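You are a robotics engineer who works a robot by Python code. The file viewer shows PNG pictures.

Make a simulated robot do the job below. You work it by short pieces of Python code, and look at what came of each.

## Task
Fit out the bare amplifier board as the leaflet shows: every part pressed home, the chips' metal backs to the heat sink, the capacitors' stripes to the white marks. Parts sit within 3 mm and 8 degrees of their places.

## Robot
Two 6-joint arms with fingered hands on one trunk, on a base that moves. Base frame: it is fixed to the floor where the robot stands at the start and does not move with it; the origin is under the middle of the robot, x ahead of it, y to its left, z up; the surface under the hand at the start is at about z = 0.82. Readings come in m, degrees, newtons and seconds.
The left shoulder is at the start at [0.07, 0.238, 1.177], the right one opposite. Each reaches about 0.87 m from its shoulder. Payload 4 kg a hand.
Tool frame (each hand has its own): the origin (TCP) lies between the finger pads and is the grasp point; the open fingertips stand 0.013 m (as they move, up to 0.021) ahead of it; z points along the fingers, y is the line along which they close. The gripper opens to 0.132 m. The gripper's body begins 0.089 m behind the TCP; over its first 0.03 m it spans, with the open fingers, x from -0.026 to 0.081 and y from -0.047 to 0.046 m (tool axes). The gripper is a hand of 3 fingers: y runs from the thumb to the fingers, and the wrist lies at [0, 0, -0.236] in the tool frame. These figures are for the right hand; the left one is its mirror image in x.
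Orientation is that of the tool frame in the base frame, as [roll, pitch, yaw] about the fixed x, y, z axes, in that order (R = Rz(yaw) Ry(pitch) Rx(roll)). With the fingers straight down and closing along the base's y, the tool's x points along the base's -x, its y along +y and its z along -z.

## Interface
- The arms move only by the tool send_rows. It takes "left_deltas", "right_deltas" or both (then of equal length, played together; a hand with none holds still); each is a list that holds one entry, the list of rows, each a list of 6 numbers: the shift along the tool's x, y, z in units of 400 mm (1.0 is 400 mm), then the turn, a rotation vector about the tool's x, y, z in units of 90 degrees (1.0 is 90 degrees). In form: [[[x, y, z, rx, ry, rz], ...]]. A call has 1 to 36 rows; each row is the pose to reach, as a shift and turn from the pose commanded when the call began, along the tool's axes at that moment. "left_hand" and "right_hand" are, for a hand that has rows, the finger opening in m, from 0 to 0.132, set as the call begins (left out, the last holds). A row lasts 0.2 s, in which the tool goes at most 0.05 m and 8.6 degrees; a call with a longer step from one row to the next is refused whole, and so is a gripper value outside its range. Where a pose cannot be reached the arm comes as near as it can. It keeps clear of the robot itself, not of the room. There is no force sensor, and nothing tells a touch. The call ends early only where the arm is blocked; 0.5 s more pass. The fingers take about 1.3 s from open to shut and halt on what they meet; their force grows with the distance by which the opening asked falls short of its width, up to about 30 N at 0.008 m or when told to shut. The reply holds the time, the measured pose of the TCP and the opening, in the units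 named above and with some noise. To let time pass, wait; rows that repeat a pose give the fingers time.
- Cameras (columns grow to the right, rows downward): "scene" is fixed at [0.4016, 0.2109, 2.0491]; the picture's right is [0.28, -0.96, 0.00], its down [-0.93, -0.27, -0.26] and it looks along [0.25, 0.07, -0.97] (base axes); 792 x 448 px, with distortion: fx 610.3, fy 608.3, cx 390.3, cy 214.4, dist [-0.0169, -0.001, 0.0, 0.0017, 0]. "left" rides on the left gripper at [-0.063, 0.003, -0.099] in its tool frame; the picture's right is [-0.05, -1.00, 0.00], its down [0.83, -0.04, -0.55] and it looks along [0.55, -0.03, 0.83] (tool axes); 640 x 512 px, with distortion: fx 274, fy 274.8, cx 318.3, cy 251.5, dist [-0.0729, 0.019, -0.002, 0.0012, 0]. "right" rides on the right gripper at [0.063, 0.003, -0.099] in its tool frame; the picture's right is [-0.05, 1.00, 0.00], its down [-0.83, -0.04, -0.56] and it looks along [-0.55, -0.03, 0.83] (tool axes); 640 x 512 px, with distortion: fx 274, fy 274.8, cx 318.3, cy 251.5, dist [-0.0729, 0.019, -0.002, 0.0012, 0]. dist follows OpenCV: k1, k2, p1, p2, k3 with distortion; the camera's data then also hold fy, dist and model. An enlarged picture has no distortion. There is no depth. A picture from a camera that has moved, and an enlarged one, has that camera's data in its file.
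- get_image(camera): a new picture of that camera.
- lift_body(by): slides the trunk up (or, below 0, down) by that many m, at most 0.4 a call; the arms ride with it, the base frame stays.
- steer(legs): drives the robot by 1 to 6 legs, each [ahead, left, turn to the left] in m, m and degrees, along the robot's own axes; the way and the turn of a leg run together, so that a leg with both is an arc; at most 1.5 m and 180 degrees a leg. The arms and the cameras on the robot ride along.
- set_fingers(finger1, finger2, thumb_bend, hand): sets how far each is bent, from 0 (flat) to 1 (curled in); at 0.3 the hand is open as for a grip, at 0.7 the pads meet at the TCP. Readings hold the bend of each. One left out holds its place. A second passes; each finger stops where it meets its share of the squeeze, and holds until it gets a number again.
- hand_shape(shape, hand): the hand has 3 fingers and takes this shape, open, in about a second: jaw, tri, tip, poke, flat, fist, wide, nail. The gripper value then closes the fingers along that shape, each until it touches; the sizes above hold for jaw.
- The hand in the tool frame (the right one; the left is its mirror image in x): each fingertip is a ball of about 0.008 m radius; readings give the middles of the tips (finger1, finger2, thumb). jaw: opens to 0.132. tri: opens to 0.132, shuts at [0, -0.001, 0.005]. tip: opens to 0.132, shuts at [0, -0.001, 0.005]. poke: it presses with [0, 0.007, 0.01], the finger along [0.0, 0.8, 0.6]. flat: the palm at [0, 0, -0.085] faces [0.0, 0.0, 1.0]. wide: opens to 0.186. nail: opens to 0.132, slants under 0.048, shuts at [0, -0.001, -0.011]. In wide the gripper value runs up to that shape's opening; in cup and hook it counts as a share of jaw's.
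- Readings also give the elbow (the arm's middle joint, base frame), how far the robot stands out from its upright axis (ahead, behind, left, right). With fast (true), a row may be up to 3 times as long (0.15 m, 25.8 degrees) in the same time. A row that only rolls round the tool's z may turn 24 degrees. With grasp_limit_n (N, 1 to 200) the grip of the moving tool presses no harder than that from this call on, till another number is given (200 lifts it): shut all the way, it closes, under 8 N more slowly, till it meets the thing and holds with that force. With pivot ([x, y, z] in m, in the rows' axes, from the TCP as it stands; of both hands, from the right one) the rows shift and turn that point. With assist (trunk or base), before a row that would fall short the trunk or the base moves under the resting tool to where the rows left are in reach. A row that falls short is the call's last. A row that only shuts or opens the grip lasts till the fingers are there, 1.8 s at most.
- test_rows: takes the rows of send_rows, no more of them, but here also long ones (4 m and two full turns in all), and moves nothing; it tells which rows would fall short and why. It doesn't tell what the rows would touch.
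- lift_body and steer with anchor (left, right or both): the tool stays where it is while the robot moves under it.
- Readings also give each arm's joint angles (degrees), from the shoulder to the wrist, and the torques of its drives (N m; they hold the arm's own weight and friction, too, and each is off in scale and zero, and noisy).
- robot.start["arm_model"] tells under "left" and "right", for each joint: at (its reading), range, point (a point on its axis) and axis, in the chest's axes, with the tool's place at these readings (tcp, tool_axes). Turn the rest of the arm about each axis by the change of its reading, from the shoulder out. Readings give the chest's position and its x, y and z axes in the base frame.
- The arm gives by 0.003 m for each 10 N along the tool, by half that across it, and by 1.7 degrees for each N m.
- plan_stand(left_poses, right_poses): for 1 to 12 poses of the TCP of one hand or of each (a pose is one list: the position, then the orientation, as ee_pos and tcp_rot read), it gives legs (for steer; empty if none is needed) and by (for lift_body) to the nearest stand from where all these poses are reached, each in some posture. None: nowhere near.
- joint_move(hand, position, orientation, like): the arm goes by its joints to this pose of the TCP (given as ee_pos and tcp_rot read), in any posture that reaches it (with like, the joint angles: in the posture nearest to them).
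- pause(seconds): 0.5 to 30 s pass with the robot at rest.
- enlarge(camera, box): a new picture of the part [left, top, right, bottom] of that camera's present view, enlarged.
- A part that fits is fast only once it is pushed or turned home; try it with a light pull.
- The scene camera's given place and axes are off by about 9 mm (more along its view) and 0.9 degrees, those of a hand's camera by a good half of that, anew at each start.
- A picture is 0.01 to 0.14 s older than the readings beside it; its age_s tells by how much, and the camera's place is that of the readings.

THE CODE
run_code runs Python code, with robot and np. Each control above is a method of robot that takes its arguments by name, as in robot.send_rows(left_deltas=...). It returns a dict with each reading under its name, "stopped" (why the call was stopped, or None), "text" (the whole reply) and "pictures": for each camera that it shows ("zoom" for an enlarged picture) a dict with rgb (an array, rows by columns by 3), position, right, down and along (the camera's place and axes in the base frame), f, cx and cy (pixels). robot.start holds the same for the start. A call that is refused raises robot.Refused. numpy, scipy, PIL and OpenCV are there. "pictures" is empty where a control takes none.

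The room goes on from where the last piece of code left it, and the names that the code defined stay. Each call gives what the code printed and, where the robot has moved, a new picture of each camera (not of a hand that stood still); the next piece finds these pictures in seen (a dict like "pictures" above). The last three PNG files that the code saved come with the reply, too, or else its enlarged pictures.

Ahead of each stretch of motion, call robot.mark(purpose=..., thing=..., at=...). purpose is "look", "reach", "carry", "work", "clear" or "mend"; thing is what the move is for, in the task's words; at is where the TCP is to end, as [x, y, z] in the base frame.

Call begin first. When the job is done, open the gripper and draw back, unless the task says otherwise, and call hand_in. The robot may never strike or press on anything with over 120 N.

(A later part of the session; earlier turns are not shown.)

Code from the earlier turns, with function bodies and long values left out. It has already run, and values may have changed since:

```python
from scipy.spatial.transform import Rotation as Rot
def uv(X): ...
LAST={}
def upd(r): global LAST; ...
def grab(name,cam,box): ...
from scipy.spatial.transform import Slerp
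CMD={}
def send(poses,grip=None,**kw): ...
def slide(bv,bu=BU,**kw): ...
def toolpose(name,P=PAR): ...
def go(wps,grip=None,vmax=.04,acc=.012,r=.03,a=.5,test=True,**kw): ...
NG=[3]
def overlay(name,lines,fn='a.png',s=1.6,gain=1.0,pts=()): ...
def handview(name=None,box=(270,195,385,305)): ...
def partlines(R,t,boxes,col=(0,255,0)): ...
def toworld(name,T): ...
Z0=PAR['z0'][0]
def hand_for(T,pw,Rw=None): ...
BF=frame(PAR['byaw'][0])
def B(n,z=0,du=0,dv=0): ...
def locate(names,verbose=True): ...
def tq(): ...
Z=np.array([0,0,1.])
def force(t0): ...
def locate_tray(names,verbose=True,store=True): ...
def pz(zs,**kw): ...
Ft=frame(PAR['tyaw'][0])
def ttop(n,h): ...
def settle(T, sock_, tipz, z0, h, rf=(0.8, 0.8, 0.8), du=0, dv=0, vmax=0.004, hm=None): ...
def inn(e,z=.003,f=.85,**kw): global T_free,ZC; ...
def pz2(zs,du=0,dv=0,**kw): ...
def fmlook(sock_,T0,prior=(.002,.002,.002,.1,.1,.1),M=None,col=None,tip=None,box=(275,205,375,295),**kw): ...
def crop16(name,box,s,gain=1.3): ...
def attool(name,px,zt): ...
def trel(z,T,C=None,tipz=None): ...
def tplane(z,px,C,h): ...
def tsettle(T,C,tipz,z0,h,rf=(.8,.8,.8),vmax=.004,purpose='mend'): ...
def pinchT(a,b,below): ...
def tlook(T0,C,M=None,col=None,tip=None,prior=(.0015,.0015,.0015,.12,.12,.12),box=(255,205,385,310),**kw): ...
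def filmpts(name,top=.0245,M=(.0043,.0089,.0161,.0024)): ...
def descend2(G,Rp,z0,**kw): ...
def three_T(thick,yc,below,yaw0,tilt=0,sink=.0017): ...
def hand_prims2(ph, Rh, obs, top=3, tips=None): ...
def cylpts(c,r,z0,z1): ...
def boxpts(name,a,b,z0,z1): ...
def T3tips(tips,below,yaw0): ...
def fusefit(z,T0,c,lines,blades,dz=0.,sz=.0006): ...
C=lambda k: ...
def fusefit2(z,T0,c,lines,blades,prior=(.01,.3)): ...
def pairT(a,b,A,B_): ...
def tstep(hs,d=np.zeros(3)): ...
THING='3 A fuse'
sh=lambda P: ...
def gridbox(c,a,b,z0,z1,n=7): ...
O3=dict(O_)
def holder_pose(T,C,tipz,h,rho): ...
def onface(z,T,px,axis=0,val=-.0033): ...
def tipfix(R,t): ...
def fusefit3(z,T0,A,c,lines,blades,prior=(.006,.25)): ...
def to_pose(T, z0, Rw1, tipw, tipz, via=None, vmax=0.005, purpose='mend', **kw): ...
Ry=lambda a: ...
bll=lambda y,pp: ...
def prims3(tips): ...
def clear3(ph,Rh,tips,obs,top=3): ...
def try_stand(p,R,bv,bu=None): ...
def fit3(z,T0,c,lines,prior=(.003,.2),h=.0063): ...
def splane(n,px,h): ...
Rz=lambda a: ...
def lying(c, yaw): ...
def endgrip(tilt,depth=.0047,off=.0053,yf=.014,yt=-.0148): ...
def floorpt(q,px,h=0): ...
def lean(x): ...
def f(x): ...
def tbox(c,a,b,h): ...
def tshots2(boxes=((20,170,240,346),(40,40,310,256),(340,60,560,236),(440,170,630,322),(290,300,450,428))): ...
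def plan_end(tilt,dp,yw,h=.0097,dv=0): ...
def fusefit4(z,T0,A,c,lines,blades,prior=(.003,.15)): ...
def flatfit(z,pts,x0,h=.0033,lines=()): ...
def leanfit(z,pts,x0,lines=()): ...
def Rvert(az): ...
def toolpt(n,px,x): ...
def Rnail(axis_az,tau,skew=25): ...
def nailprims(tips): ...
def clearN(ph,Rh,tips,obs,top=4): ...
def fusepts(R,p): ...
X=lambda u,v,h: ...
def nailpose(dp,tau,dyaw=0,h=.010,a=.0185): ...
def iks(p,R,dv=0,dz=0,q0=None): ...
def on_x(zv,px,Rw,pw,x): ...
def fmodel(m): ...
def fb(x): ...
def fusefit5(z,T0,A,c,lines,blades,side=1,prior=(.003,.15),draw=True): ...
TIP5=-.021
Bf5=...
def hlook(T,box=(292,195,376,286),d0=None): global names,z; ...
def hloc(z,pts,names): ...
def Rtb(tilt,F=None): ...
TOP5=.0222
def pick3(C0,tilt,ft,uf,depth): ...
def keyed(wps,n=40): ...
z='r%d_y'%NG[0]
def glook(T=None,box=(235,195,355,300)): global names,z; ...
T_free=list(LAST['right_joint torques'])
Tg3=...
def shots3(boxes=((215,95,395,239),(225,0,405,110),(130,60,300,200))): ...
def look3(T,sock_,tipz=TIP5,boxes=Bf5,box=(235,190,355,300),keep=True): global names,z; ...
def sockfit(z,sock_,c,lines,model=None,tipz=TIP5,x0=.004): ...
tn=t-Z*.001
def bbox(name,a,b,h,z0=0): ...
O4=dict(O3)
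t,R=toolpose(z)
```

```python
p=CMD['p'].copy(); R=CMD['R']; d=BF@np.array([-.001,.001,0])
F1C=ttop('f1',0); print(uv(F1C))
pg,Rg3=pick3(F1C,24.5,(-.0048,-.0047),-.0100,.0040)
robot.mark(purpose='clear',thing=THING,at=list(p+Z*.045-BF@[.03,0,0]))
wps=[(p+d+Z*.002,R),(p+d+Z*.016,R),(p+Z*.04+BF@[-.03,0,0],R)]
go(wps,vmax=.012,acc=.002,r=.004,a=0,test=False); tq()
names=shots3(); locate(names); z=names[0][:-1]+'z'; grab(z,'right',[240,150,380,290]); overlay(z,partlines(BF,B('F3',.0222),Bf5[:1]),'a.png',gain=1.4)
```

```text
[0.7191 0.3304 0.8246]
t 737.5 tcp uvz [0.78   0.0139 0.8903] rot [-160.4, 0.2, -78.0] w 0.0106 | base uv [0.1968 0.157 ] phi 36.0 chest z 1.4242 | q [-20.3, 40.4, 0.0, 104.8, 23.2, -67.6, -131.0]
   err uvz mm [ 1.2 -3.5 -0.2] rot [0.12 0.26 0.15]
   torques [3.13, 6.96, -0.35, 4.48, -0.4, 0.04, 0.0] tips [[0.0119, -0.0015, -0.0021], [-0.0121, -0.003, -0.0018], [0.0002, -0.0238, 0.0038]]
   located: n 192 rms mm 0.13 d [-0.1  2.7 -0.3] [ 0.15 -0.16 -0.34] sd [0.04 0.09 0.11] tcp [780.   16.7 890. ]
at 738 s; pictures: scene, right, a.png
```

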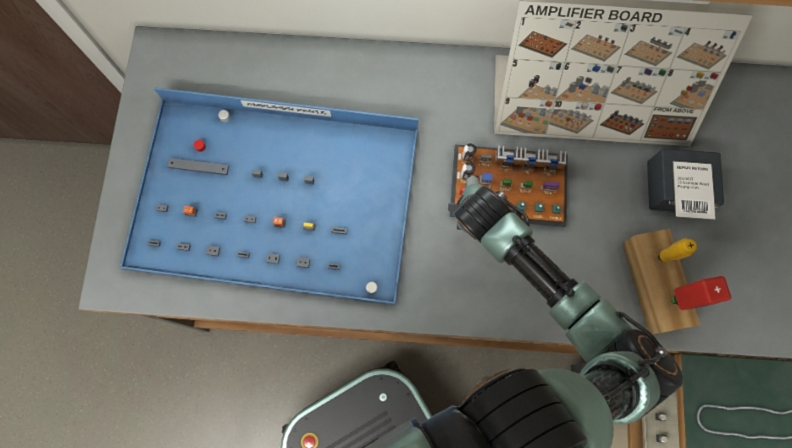

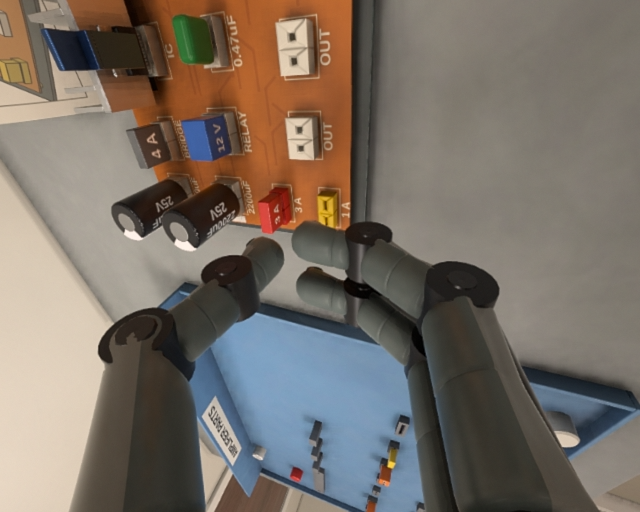

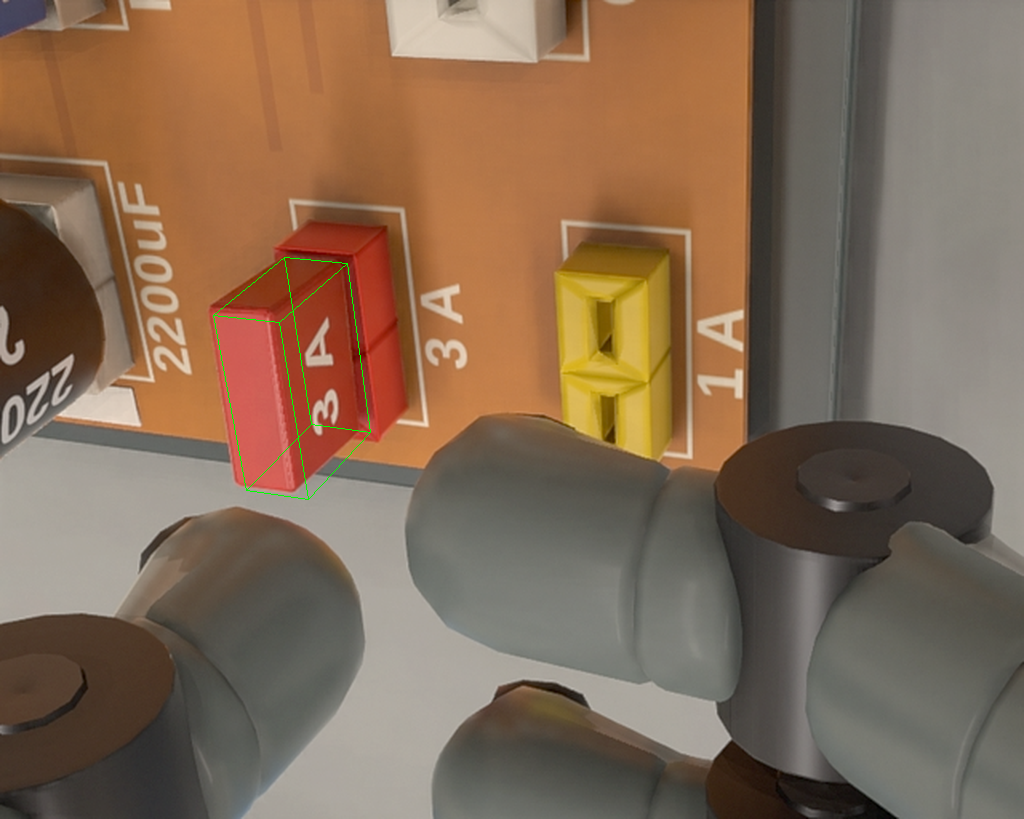

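```python
Rw,pw=sockfit(z,'F3',{'t+-':(208,307),'t--':(272,314),'t-+':(295,492),'t++':(233,486),'b+-':(284,256),'b-+':(364,428)},[],x0=.0012)
for bv in (.34,.37,.40):
    print(bv,[iks(pg+Z*h,Rg3,bv-.157,0,[-20,10,0,100,0,-60,-130])[0].round(0) for h in (0,.05)])
```

```text
res [-0.7 -0.5 -0.1  0.5  0.6  1.2  0.9 -1.1 -0.1 -1.5 -0.1  1.7  0.6 -0.3  0.7  0.9 -0.4]
   tip mm [ 0.1 -0.1  1.3] sd z 0.39 rot [ 1.6  2.1 -0.9]
0.34 [array([ -15.,    2.,    0.,  100.,  -14.,  -66., -138.]), array([ -16.,    2.,    0.,  110.,  -13.,  -75., -140.])]
0.37 [array([ -18.,    7.,    0.,  102.,  -10.,  -66., -137.]), array([ -19.,    9.,    0.,  112.,   -8.,  -74., -137.])]
0.4 [array([ -21.,   12.,    0.,  104.,   -6.,  -64., -135.]), array([ -23.,   15.,    0.,  114.,   -3.,  -73., -134.])]
at 738 s; pictures: none, as the robot has not moved
```

```python
THING='1 A fuse'
robot.mark(purpose='reach',thing=THING,at=list(pg))
upd(robot.set_fingers(finger1=.78,finger2=.78,thumb_bend=.555,hand='right'))
slide(.36)
hov=pg+Z*.019+Ft@[-.003,0,0]
go([(hov+Z*.02,Rg3),(hov,Rg3)],vmax=.03,acc=.007,r=.015,a=0); print(LAST['right_bend']); tq()
H0=F1C*[1,1,0]+Z*Z0
```

```text
t 740.7 tcp uvz [0.7816 0.2197 0.8905] rot [-160.4, 0.2, -78.3] w 0.0171 | base uv [0.1994 0.3648] phi 35.7 chest z 1.4241 | q [-20.2, 40.3, 0.0, 104.8, 23.2, -67.6, -131.0]
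t 743.1 tcp uvz [0.7034 0.3311 0.8548] rot [-155.7, 0.1, -79.8] w 0.0171 | base uv [0.1995 0.3647] phi 35.7 chest z 1.4248 | q [-18.8, 5.5, 0.0, 106.8, -10.7, -69.0, -138.2]
   err uvz mm [-0.2  0.4 -0.8] rot [0.1  0.2  0.28]
[0.78, 0.78, 0.55]
   torques [2.21, 0.39, -0.35, 5.95, -0.44, 0.27, 0.03] tips [[0.0115, -0.0062, -0.0053], [-0.0115, -0.0048, -0.0051], [0.0001, -0.0337, 0.0038]]
at 743 s; pictures: scene, right, left
```

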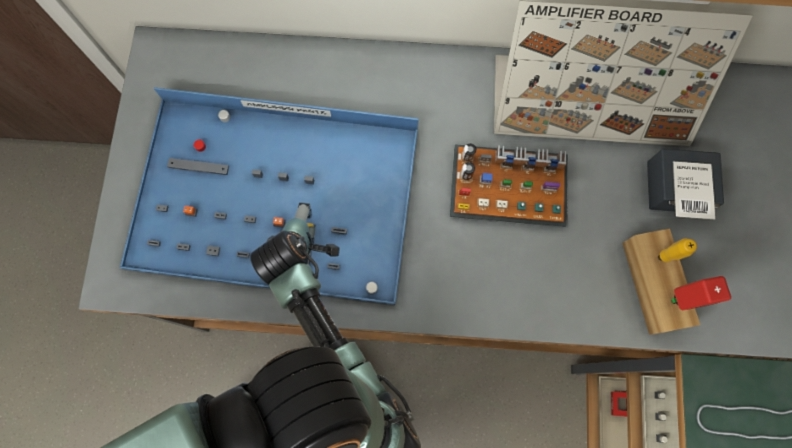

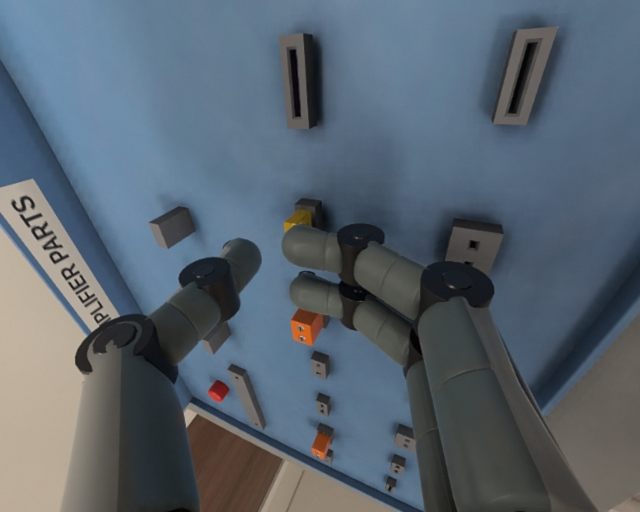

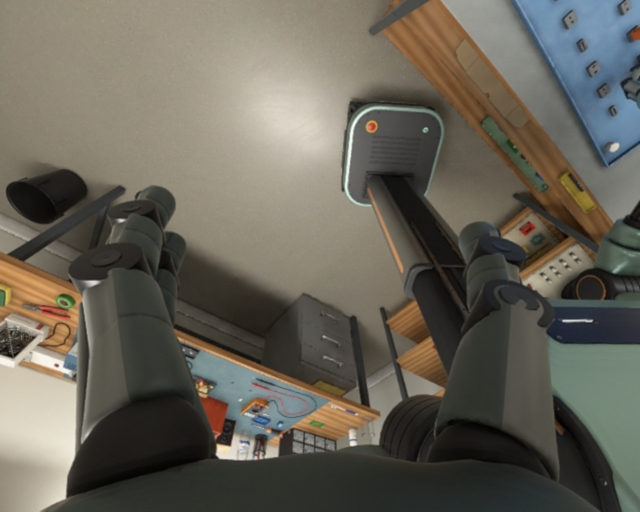

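```python
BX4=((240,15,370,140),(460,10,600,140),(130,170,340,270),(430,200,530,290),(280,305,350,425))
names=tshots2(BX4); t,R=locate_tray(names); print((Ft.T@(t-hov)*1000).round(1))
z='r%d_y'%NG[0]; grab(z,'right',[250,180,360,270]); overlay(z,partlines(Ft,H0+Z*TOP5,Bf5[:1],(255,0,255))+partlines(Ft,H0+Z*.0077,[(-.0055,.0055,-.0115,.0115,-.0077,0)]),'a.png',gain=1.5)
```

```text
tray: n 92 rms mm 0.16 d [-1.7  0.6  0.5] [ 0.07 -0.04 -0.12] sd [0.09 0.07 0.12] tcp [701.7 331.7 855.3]
[-2.   0.9 -0.2]
at 743 s; pictures: a.png
```

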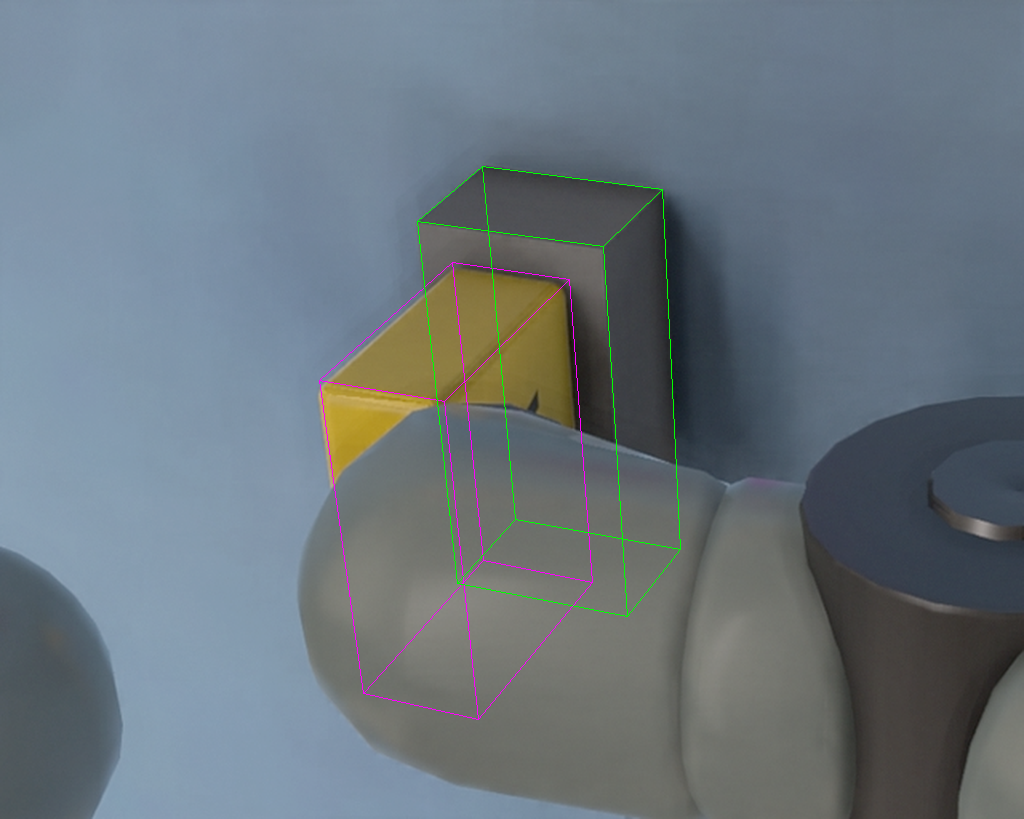

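```python
pg,Rg3=pick3(F1C,24.2,(-.0052,-.005),-.0102,.0038); print((Ft.T@(pg-H0)*1000).round(1))
d=pg-t; Rn=Rg3@R.T@CMD['R']; p=CMD['p'].copy(); dd=Ft.T@d
robot.mark(purpose='reach',thing=THING,at=list(p+d))
go([(p+Ft@[dd[0]-.0025,dd[1],dd[2]*.3],Rn),(p+Ft@[dd[0]-.0025,dd[1],dd[2]*.92],Rn),(p+d,Rn)],vmax=.005,acc=.002,a=0,r=.002,test=False); tq()
t,R=glook()
```

```text
[-12.9   0.   11.7]
t 744.7 tcp uvz [0.7075 0.3294 0.8367] rot [-155.6, 0.1, -80.4] w 0.0171 | base uv [0.1995 0.3647] phi 35.7 chest z 1.4248 | q [-17.6, 5.7, 0.0, 102.4, -10.8, -66.0, -137.1]
   err uvz mm [-0.7 -0.3  0.1] rot [ 0.27 -0.05 -0.15]
   torques [2.7, 1.2, -0.38, 5.58, -0.27, 0.17, 0.05] tips [[0.0115, -0.0062, -0.0053], [-0.0115, -0.0048, -0.0051], [0.0001, -0.0337, 0.0038]]
   tray: n 75 rms mm 0.13 d [-1.2  0.9 -0.6] [ 0.09 -0.02 -0.03] sd [0.06 0.08 0.09] tcp [706.3 330.3 836.1]
   tips rel holder [[-9.4, -11.9, 18.8], [-10.5, 11.1, 18.1], [19.5, -0.7, 21.9]]
at 745 s; pictures: scene, right, a.png
```

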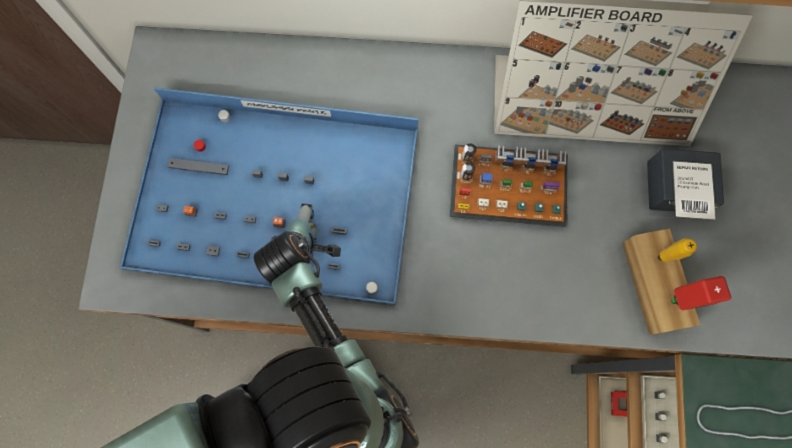

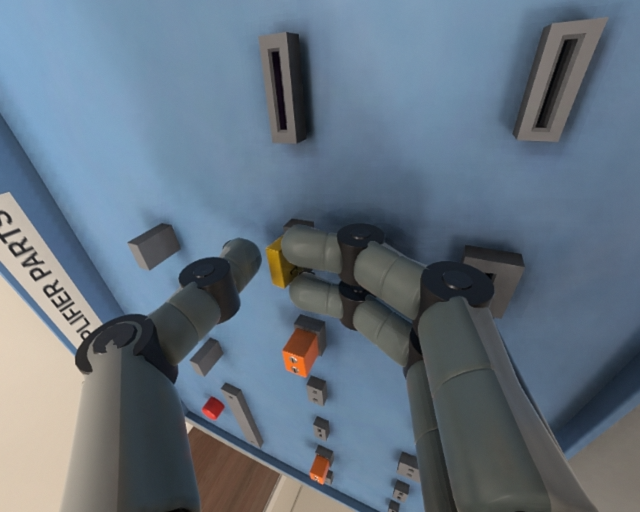

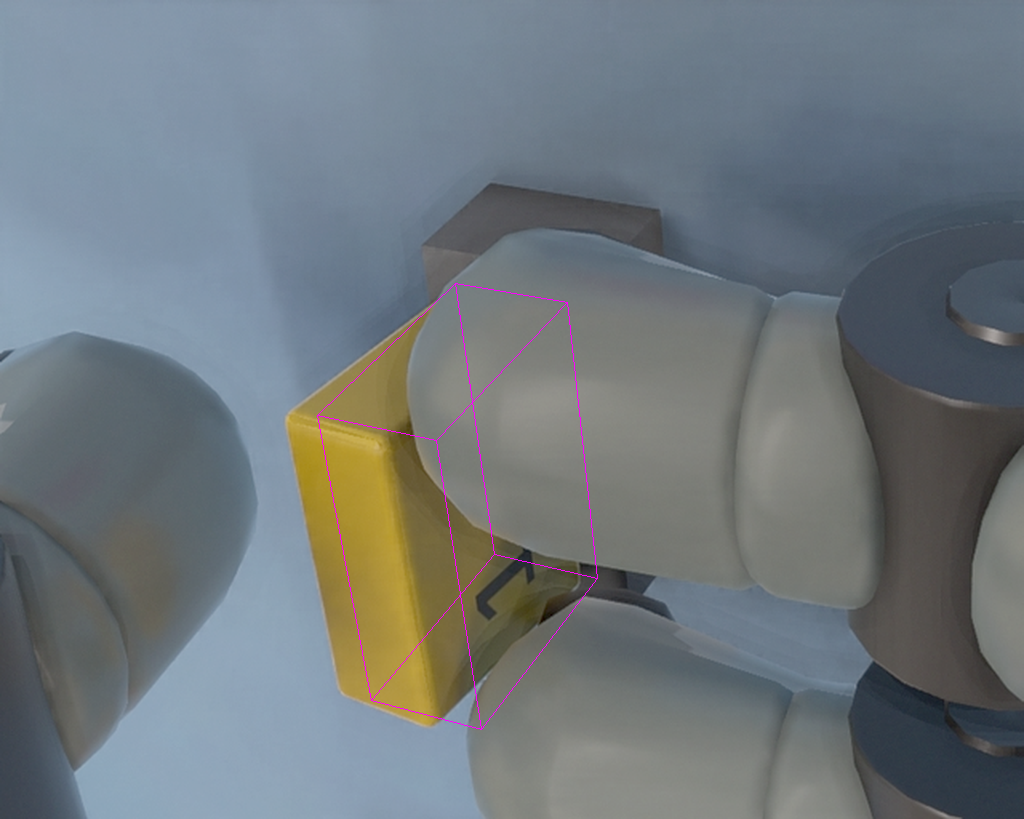

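```python
upd(robot.set_fingers(thumb_bend=.66,hand='right')); print(LAST['clock'],LAST['right_bend']); tq()
t,R=glook()
```

```text
746.0 [0.77, 0.77, 0.65]
   torques [0.88, -0.05, -0.31, 4.57, -0.05, -0.04, 0.05] tips [[0.0121, -0.0031, -0.0046], [-0.0119, -0.0031, -0.0041], [-0.0004, -0.0198, 0.006]]
   tray: n 79 rms mm 0.13 d [-1.4  1.   0.4] [ 0.09 -0.02 -0.  ] sd [0.06 0.08 0.09] tcp [706.8 330.2 837.6]
   tips rel holder [[-11.4, -12.5, 18.4], [-11.1, 11.5, 18.0], [8.2, -0.1, 15.8]]
at 746 s; pictures: scene, right, a.png
```

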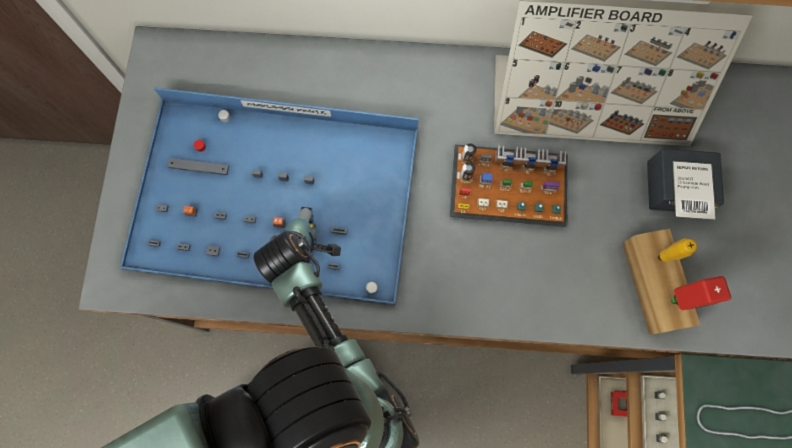

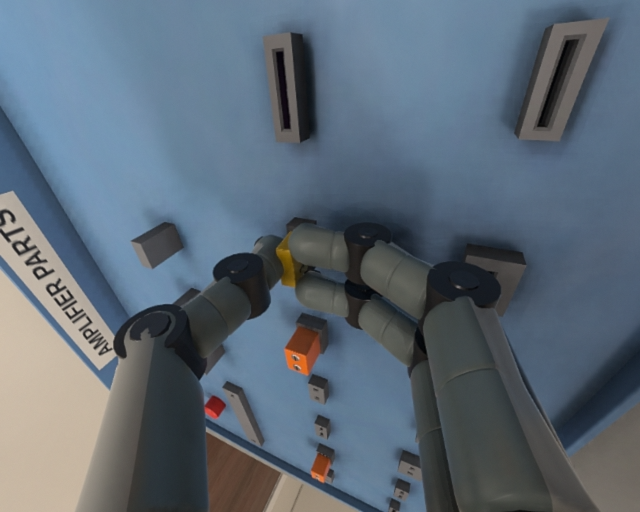

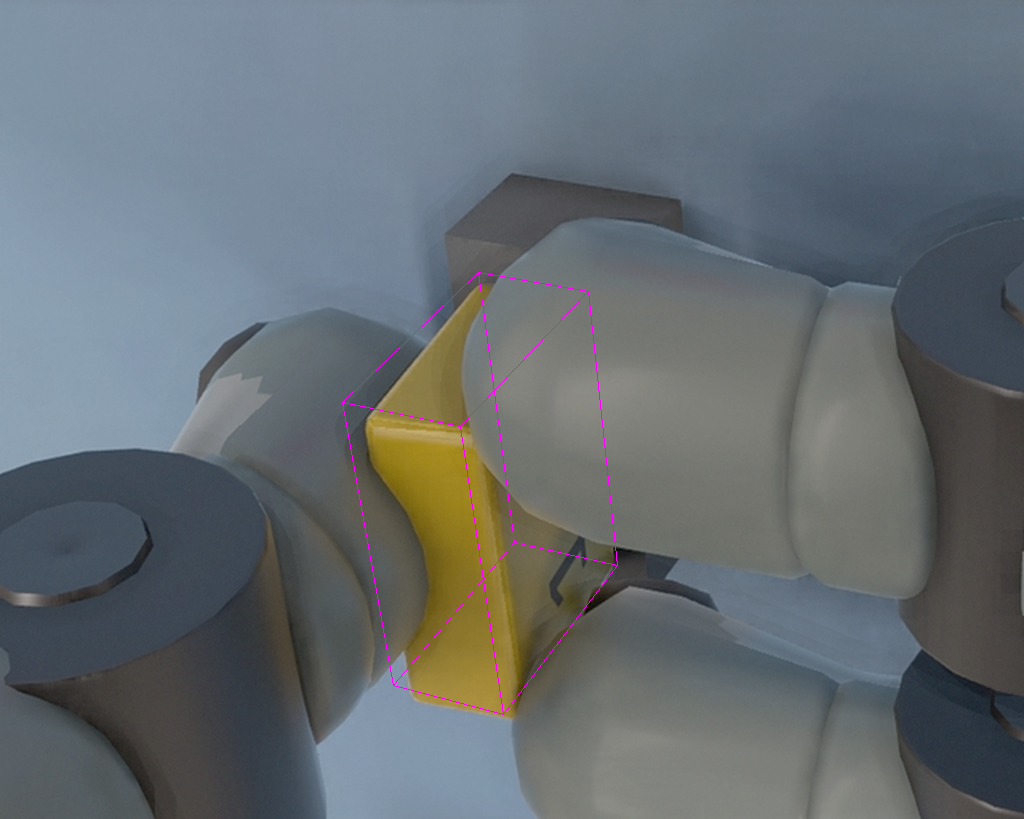

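```python
p=CMD['p'].copy(); Rc=CMD['R']; d=Ft@[.0008,0,0]
ph,Rh=hand_for(Tg3,B('F1',.008+.011-TIP5),BF)
robot.mark(purpose='carry',thing=THING,at=list(ph))
sl_=Slerp([0,1],Rot.from_matrix([Rc,Rh]))
hs=(.001,.003,.006,.010,.016,.025,.036,.046,.053,.056)
send([(p+d*min(1,(k+1)/2)+Z*h,sl_(np.clip((h-.012)/.044,0,1)).as_matrix()) for k,h in enumerate(hs)]); tq()
z=handview(box=(235,195,355,300)); overlay(z,partlines(*toworld(z,Tg3),Bf5),'a.png',gain=1.6)
```

```text
t 748.4 tcp uvz [0.7089 0.3284 0.8923] rot [-159.9, 0.4, -78.2] w 0.007 | base uv [0.1995 0.3647] phi 35.7 chest z 1.4248 | q [-16.7, 10.7, 0.0, 112.5, -2.2, -79.7, -140.0]
   err uvz mm [-0.  -1.3 -0.3] rot [ 0.15 -0.1  -0.08]
   torques [3.23, 1.63, -0.36, 5.54, -0.24, 0.23, 0.09] tips [[0.0117, -0.0021, -0.0027], [-0.0119, -0.0031, -0.0041], [-0.0003, -0.0197, 0.0051]]
at 748 s; pictures: scene, right, a.png
```

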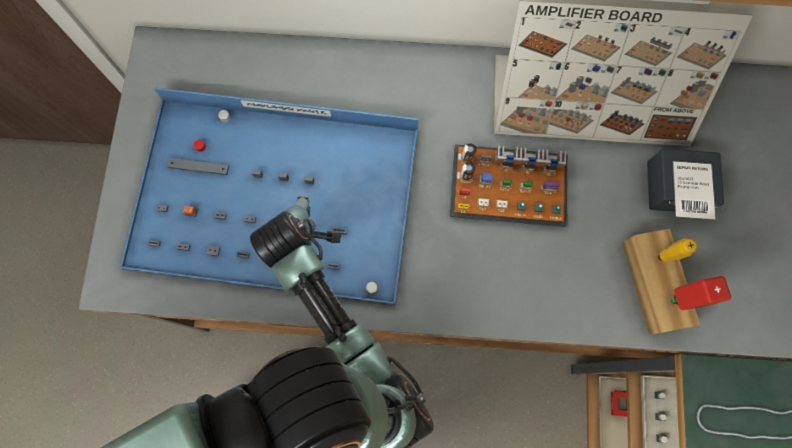

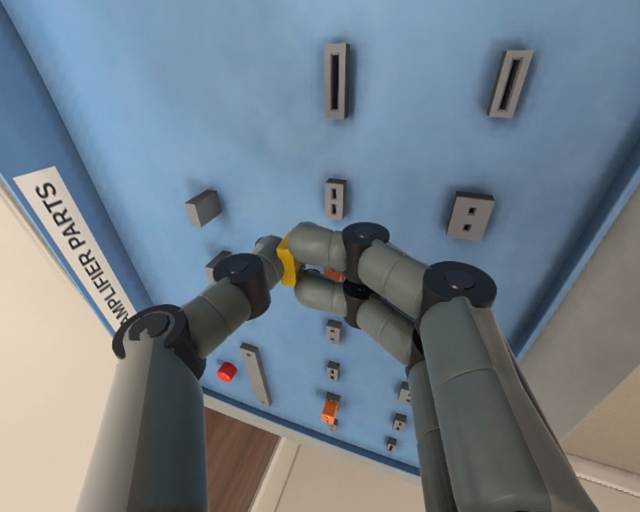

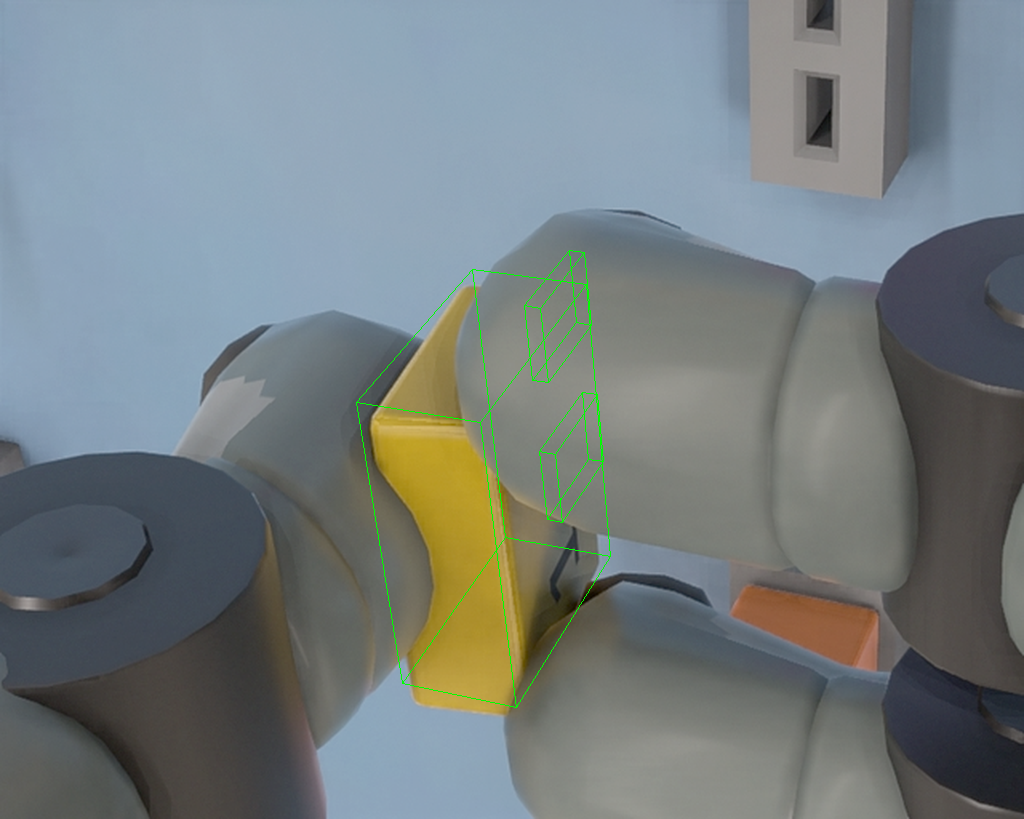

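```python
Tg1=fusefit5(z,Tg3,[None]*4,{'t+-':(370,417),'b+-':(466,285),'t-+':(524,717),'t++':(413,704),'b-+':(599,566)},[('t+-','b+-',[(382,400),(445,313)]),('t--','t-+',[(505,540),(520,680)]),('t++','t-+',[(425,706),(495,715)])],[None]*4,prior=(.001,.1))
tips3=LAST['right_fingertips']; O5=dict(O4); O5['F1s']=bbox('F1',.0045,.0105,.008)
ph,Rh=hand_for(Tg1,B('F1',.0223),BF); print(uv(ph),'tilt',np.degrees(np.arccos(-Rh[2,2])),clear3(ph,Rh,tips3,O5,5), clear3(ph,Rh,[[.012,-.0018,-.002],[-.012,-.0018,-.002],[0,-.026,.004]],O5,3))
for bv in (.17,.2,.23):
    print(bv,[iks(ph+Z*h,Rh,bv-.365,0,[-20,40,0,100,30,-60,-130])[0].round(0) for h in (0,.04)])
```

```text
res [-0.7  0.7 -0.7  0.2  0.8  1.  -2.4 -1.4  1.   1.1  0.1  0.1  1.2  0.8  1.1  0.3 -0.9  0.5 -0.1  0.8 -0.1  0.2]
t mm [ -1.6 -13.8  -2.9] sd [0.3 0.1 0.4] rot sd [0.4 0.5 0.3]
[array([-11. , -13.6,  -3.1]), array([-10.9,  10. ,  -1.8]), array([ 7.8, -1.3, -6.1])]
[0.7796 0.0166 0.8526] tilt 15.23346336042946 [(-0.3, 'F1s', 'th tip'), (7.1, 'board', 'th tip'), (8.0, 'F3', 'th tip'), (10.4, 'F3s', 'th tip'), (17.0, 'O1s', 'f1 tip')] [(3.1, 'F3', 'th tip'), (3.9, 'F1s', 'f2 tip'), (7.1, 'F3s', 'th tip')]
0.17 [array([ -16.,   35.,    0.,   96.,   24.,  -68., -139.]), array([ -18.,   42.,    0.,  103.,   28.,  -72., -134.])]
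0.2 [array([ -20.,   41.,    0.,   95.,   29.,  -63., -138.]), array([ -23.,   48.,    0.,  103.,   33.,  -66., -132.])]
0.23 [array([ -24.,   46.,    0.,   95.,   33.,  -59., -137.]), array([ -28.,   55.,    0.,  102.,   38.,  -59., -129.])]
at 748 s; pictures: a.png
```

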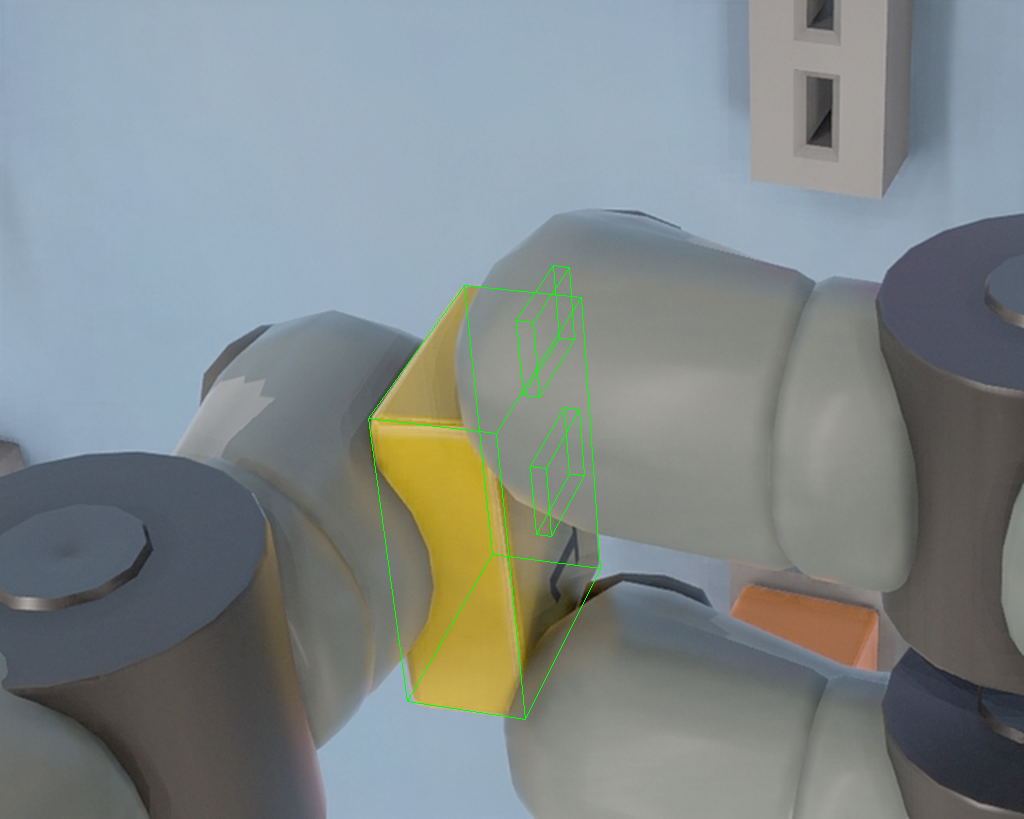

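```python
ph,Rh=hand_for(Tg1,B('F1',.008+.010-TIP5),BF)
robot.mark(purpose='carry',thing=THING,at=list(ph))
slide(.205)
go([(ph+BF@[-.004,0,.018],Rh),(ph,Rh)],vmax=.03,acc=.006,r=.012,a=0); tq()
e,rv=look3(Tg1,'F1',keep=False)
```

```text
t 750.0 tcp uvz [0.7064 0.1787 0.893 ] rot [-159.9, 0.2, -78.4] w 0.007 | base uv [0.1994 0.2082] phi 35.6 chest z 1.4244 | q [-16.8, 10.6, 0.0, 112.7, -2.2, -79.7, -139.9]
t 752.8 tcp uvz [0.7803 0.0114 0.8696] rot [-164.9, -0.4, -77.6] w 0.007 | base uv [0.2011 0.2143] phi 35.5 chest z 1.424 | q [-23.8, 47.9, 0.0, 98.3, 34.0, -61.0, -134.3]
   err uvz mm [ 0.7 -5.2  0.3] rot [ 0.3   0.12 -0.1 ]
   torques [2.17, 8.25, -0.19, 3.35, -0.29, 0.16, 0.0] tips [[0.0117, -0.0021, -0.0027], [-0.0119, -0.0031, -0.0041], [-0.0003, -0.0197, 0.0051]]
   located: n 101 rms mm 0.09 d [ 0.1  1.1 -0.6] [ 0.29 -0.19 -0.34] sd [0.05 0.07 0.14] tcp [780.4  12.5 869. ]
   tip rel socket mm [ 0.8 -4.1 17.6] rot [ 0.6 -0.1 -0.4]
at 753 s; pictures: scene, right, left, a.png
```

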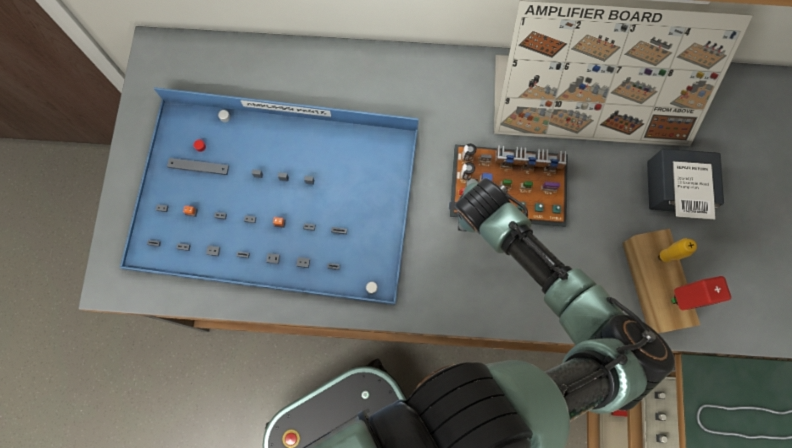

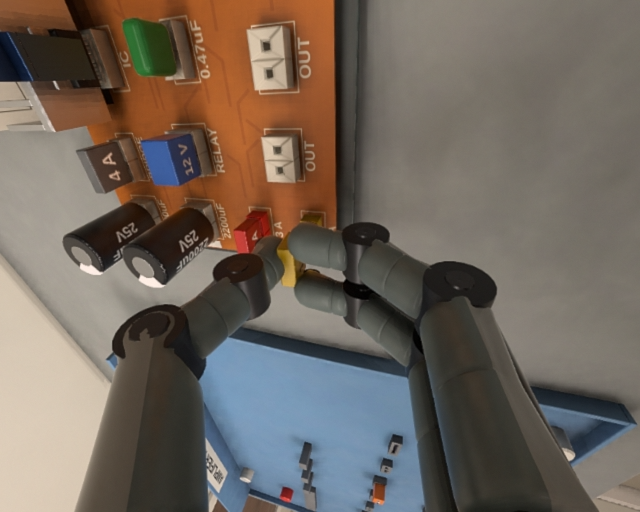

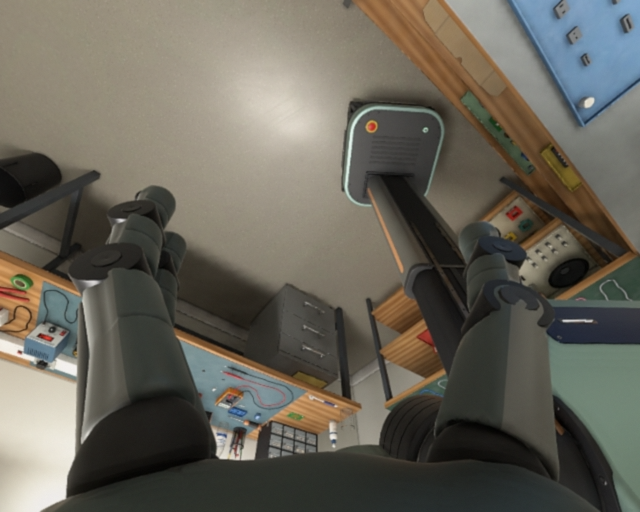

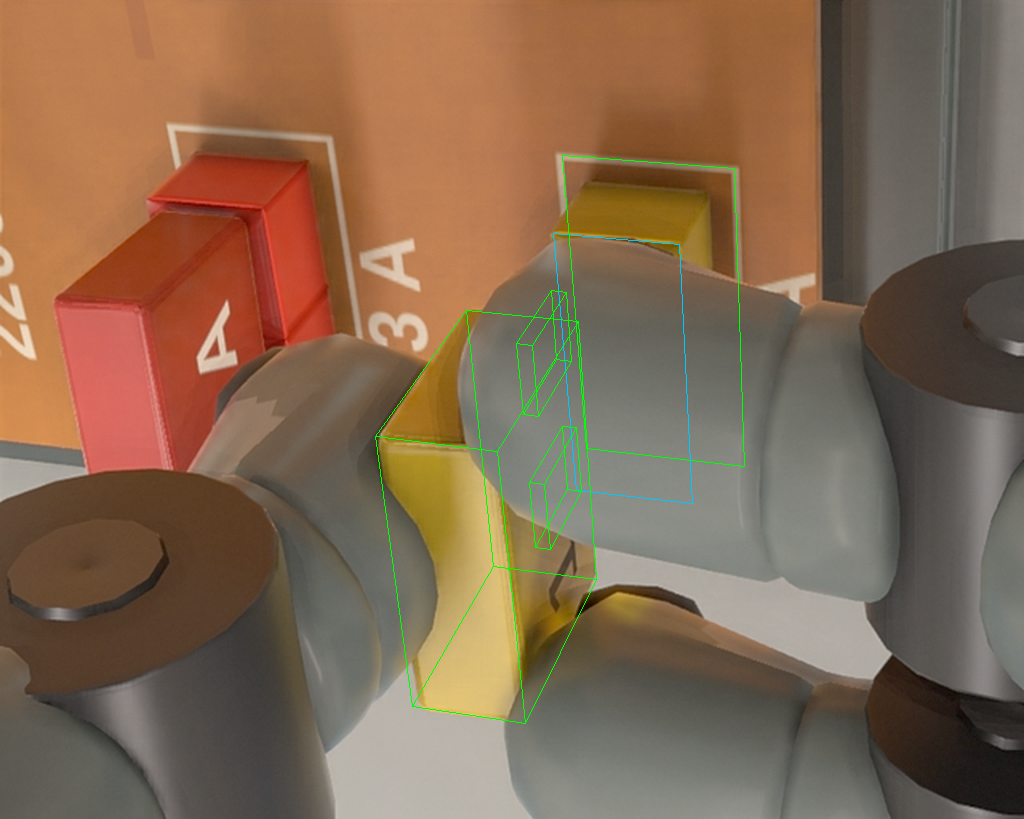

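```python
settle(Tg1,'F1',TIP5,z,.0096)
e,rv=look3(Tg1,'F1'); tq()
```

```text
t 754.3 tcp uvz [0.7803 0.016  0.8599] rot [-164.9, -0.9, -77.1] w 0.007 | base uv [0.2011 0.2143] phi 35.6 chest z 1.424 | q [-22.0, 44.9, 0.0, 96.8, 31.8, -61.9, -136.6]
   err uvz mm [ 1.4 -4.7 -1.4] rot [0.27 0.06 0.06]
   located: n 79 rms mm 0.08 d [ 0.3  1.2 -0.1] [ 0.19 -0.1  -0.34] sd [0.06 0.07 0.14] tcp [780.6  17.2 859.8]
   tip rel socket mm [1.  0.6 8.4] rot [-0.   0.   0.1]
   torques [2.0, 8.28, -0.29, 3.86, -0.31, 0.0, 0.08] tips [[0.0117, -0.0021, -0.0027], [-0.0119, -0.0031, -0.0041], [-0.0003, -0.0197, 0.0051]]
at 754 s; pictures: scene, right, a.png
```

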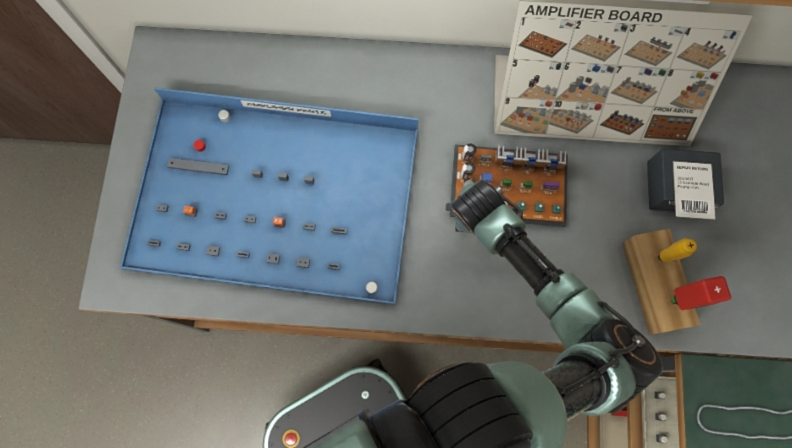

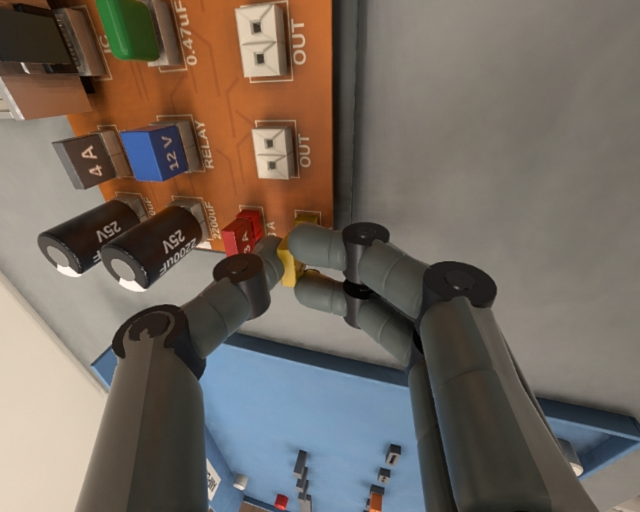

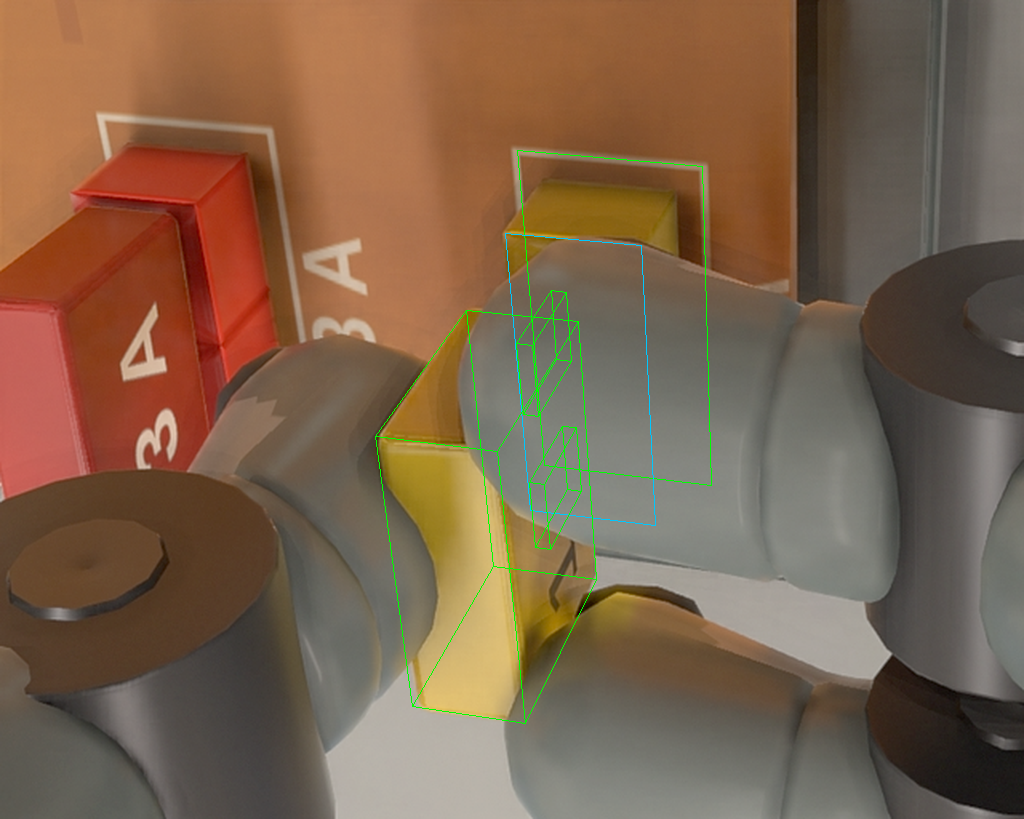

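```python
inn(e,.002,f=1.1)
e,rv=look3(Tg1,'F1'); tq()
```

```text
t 755.8 tcp uvz [0.7781 0.016  0.8567] rot [-164.5, -0.8, -77.0] w 0.0074 | base uv [0.2011 0.2143] phi 35.6 chest z 1.425 | q [-21.9, 44.1, 0.0, 96.2, 31.1, -61.4, -137.0]
   err uvz mm [ 0.4 -4.1  1.8] rot [ 0.39 -0.34  0.16]
   hand pushes with uvz N [ 0.5  0.7 -8.1]
   located: n 74 rms mm 0.09 d [ 1.4  1.5 -0.6] [ 0.14 -0.01 -0.43] sd [0.06 0.07 0.13] tcp [779.5  17.5 856.1]
   tip rel socket mm [-0.   0.9  4.9] rot [ 0.  -0.3  0.1]
   torques [0.39, 6.25, -0.34, 2.15, 0.05, -0.22, 0.07] tips [[0.0113, -0.0046, -0.004], [-0.0126, -0.0035, -0.0038], [-0.0003, -0.0197, 0.0051]]
at 756 s; pictures: scene, right, a.png
```

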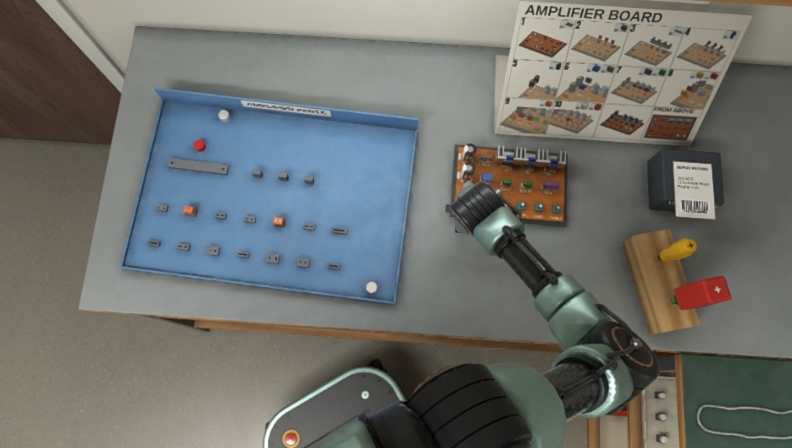

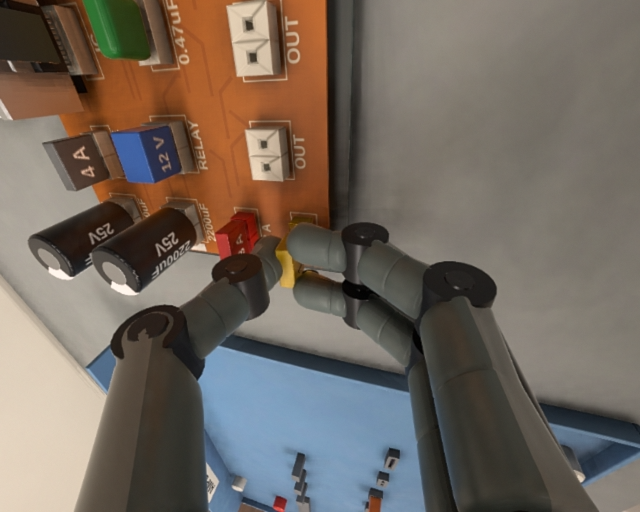

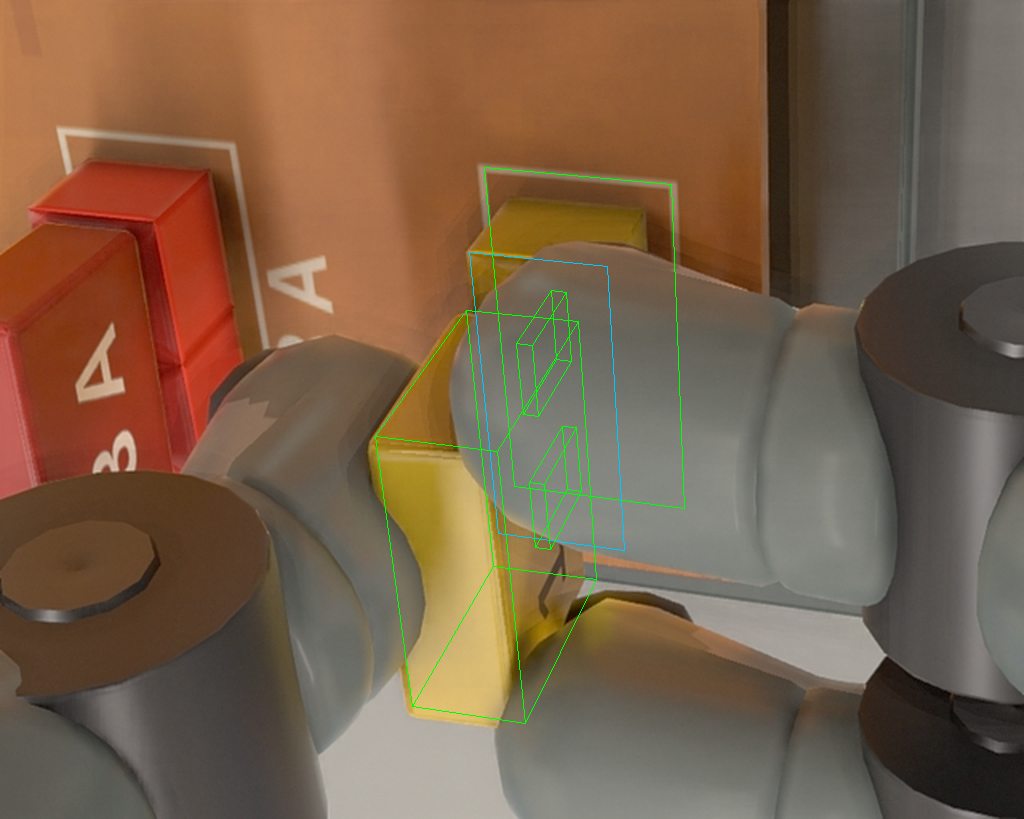

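```python
pz2([1,0,-1,-2,-3,-4,-5,-6,-7,-8,-9],du=-.2,dv=-1.0)
e,rv=look3(Tg1,'F1'); tq(); overlay(z,partlines(BF,B('F1',.0222),Bf5[:1]),'a.png',gain=1.6)
```

```text
t 758.2 tcp uvz [0.7795 0.0162 0.8505] rot [-164.2, -0.7, -76.9] w 0.0073 | base uv [0.201  0.2143] phi 35.5 chest z 1.425 | q [-21.3, 42.7, 0.0, 94.7, 30.1, -60.5, -138.1]
   err uvz mm [ 1.9 -2.9  6.6] rot [ 0.49 -0.63  0.27]
   hand pushes with uvz N [  1.1   1.6 -15.2]
   located: n 59 rms mm 0.06 d [-0.2  1.4 -1.1] [ 0.02 -0.03 -0.43] sd [0.09 0.07 0.15] tcp [779.3  17.6 849.4]
   tip rel socket mm [-0.2  1.  -1.8] rot [ 0.  -0.6  0.2]
   torques [-1.34, 4.47, -0.45, 0.85, 0.34, -0.27, 0.05] tips [[0.0118, -0.0043, -0.0053], [-0.0122, -0.0051, -0.0041], [-0.0003, -0.0213, 0.0049]]
at 758 s; pictures: scene, right, a.png
```

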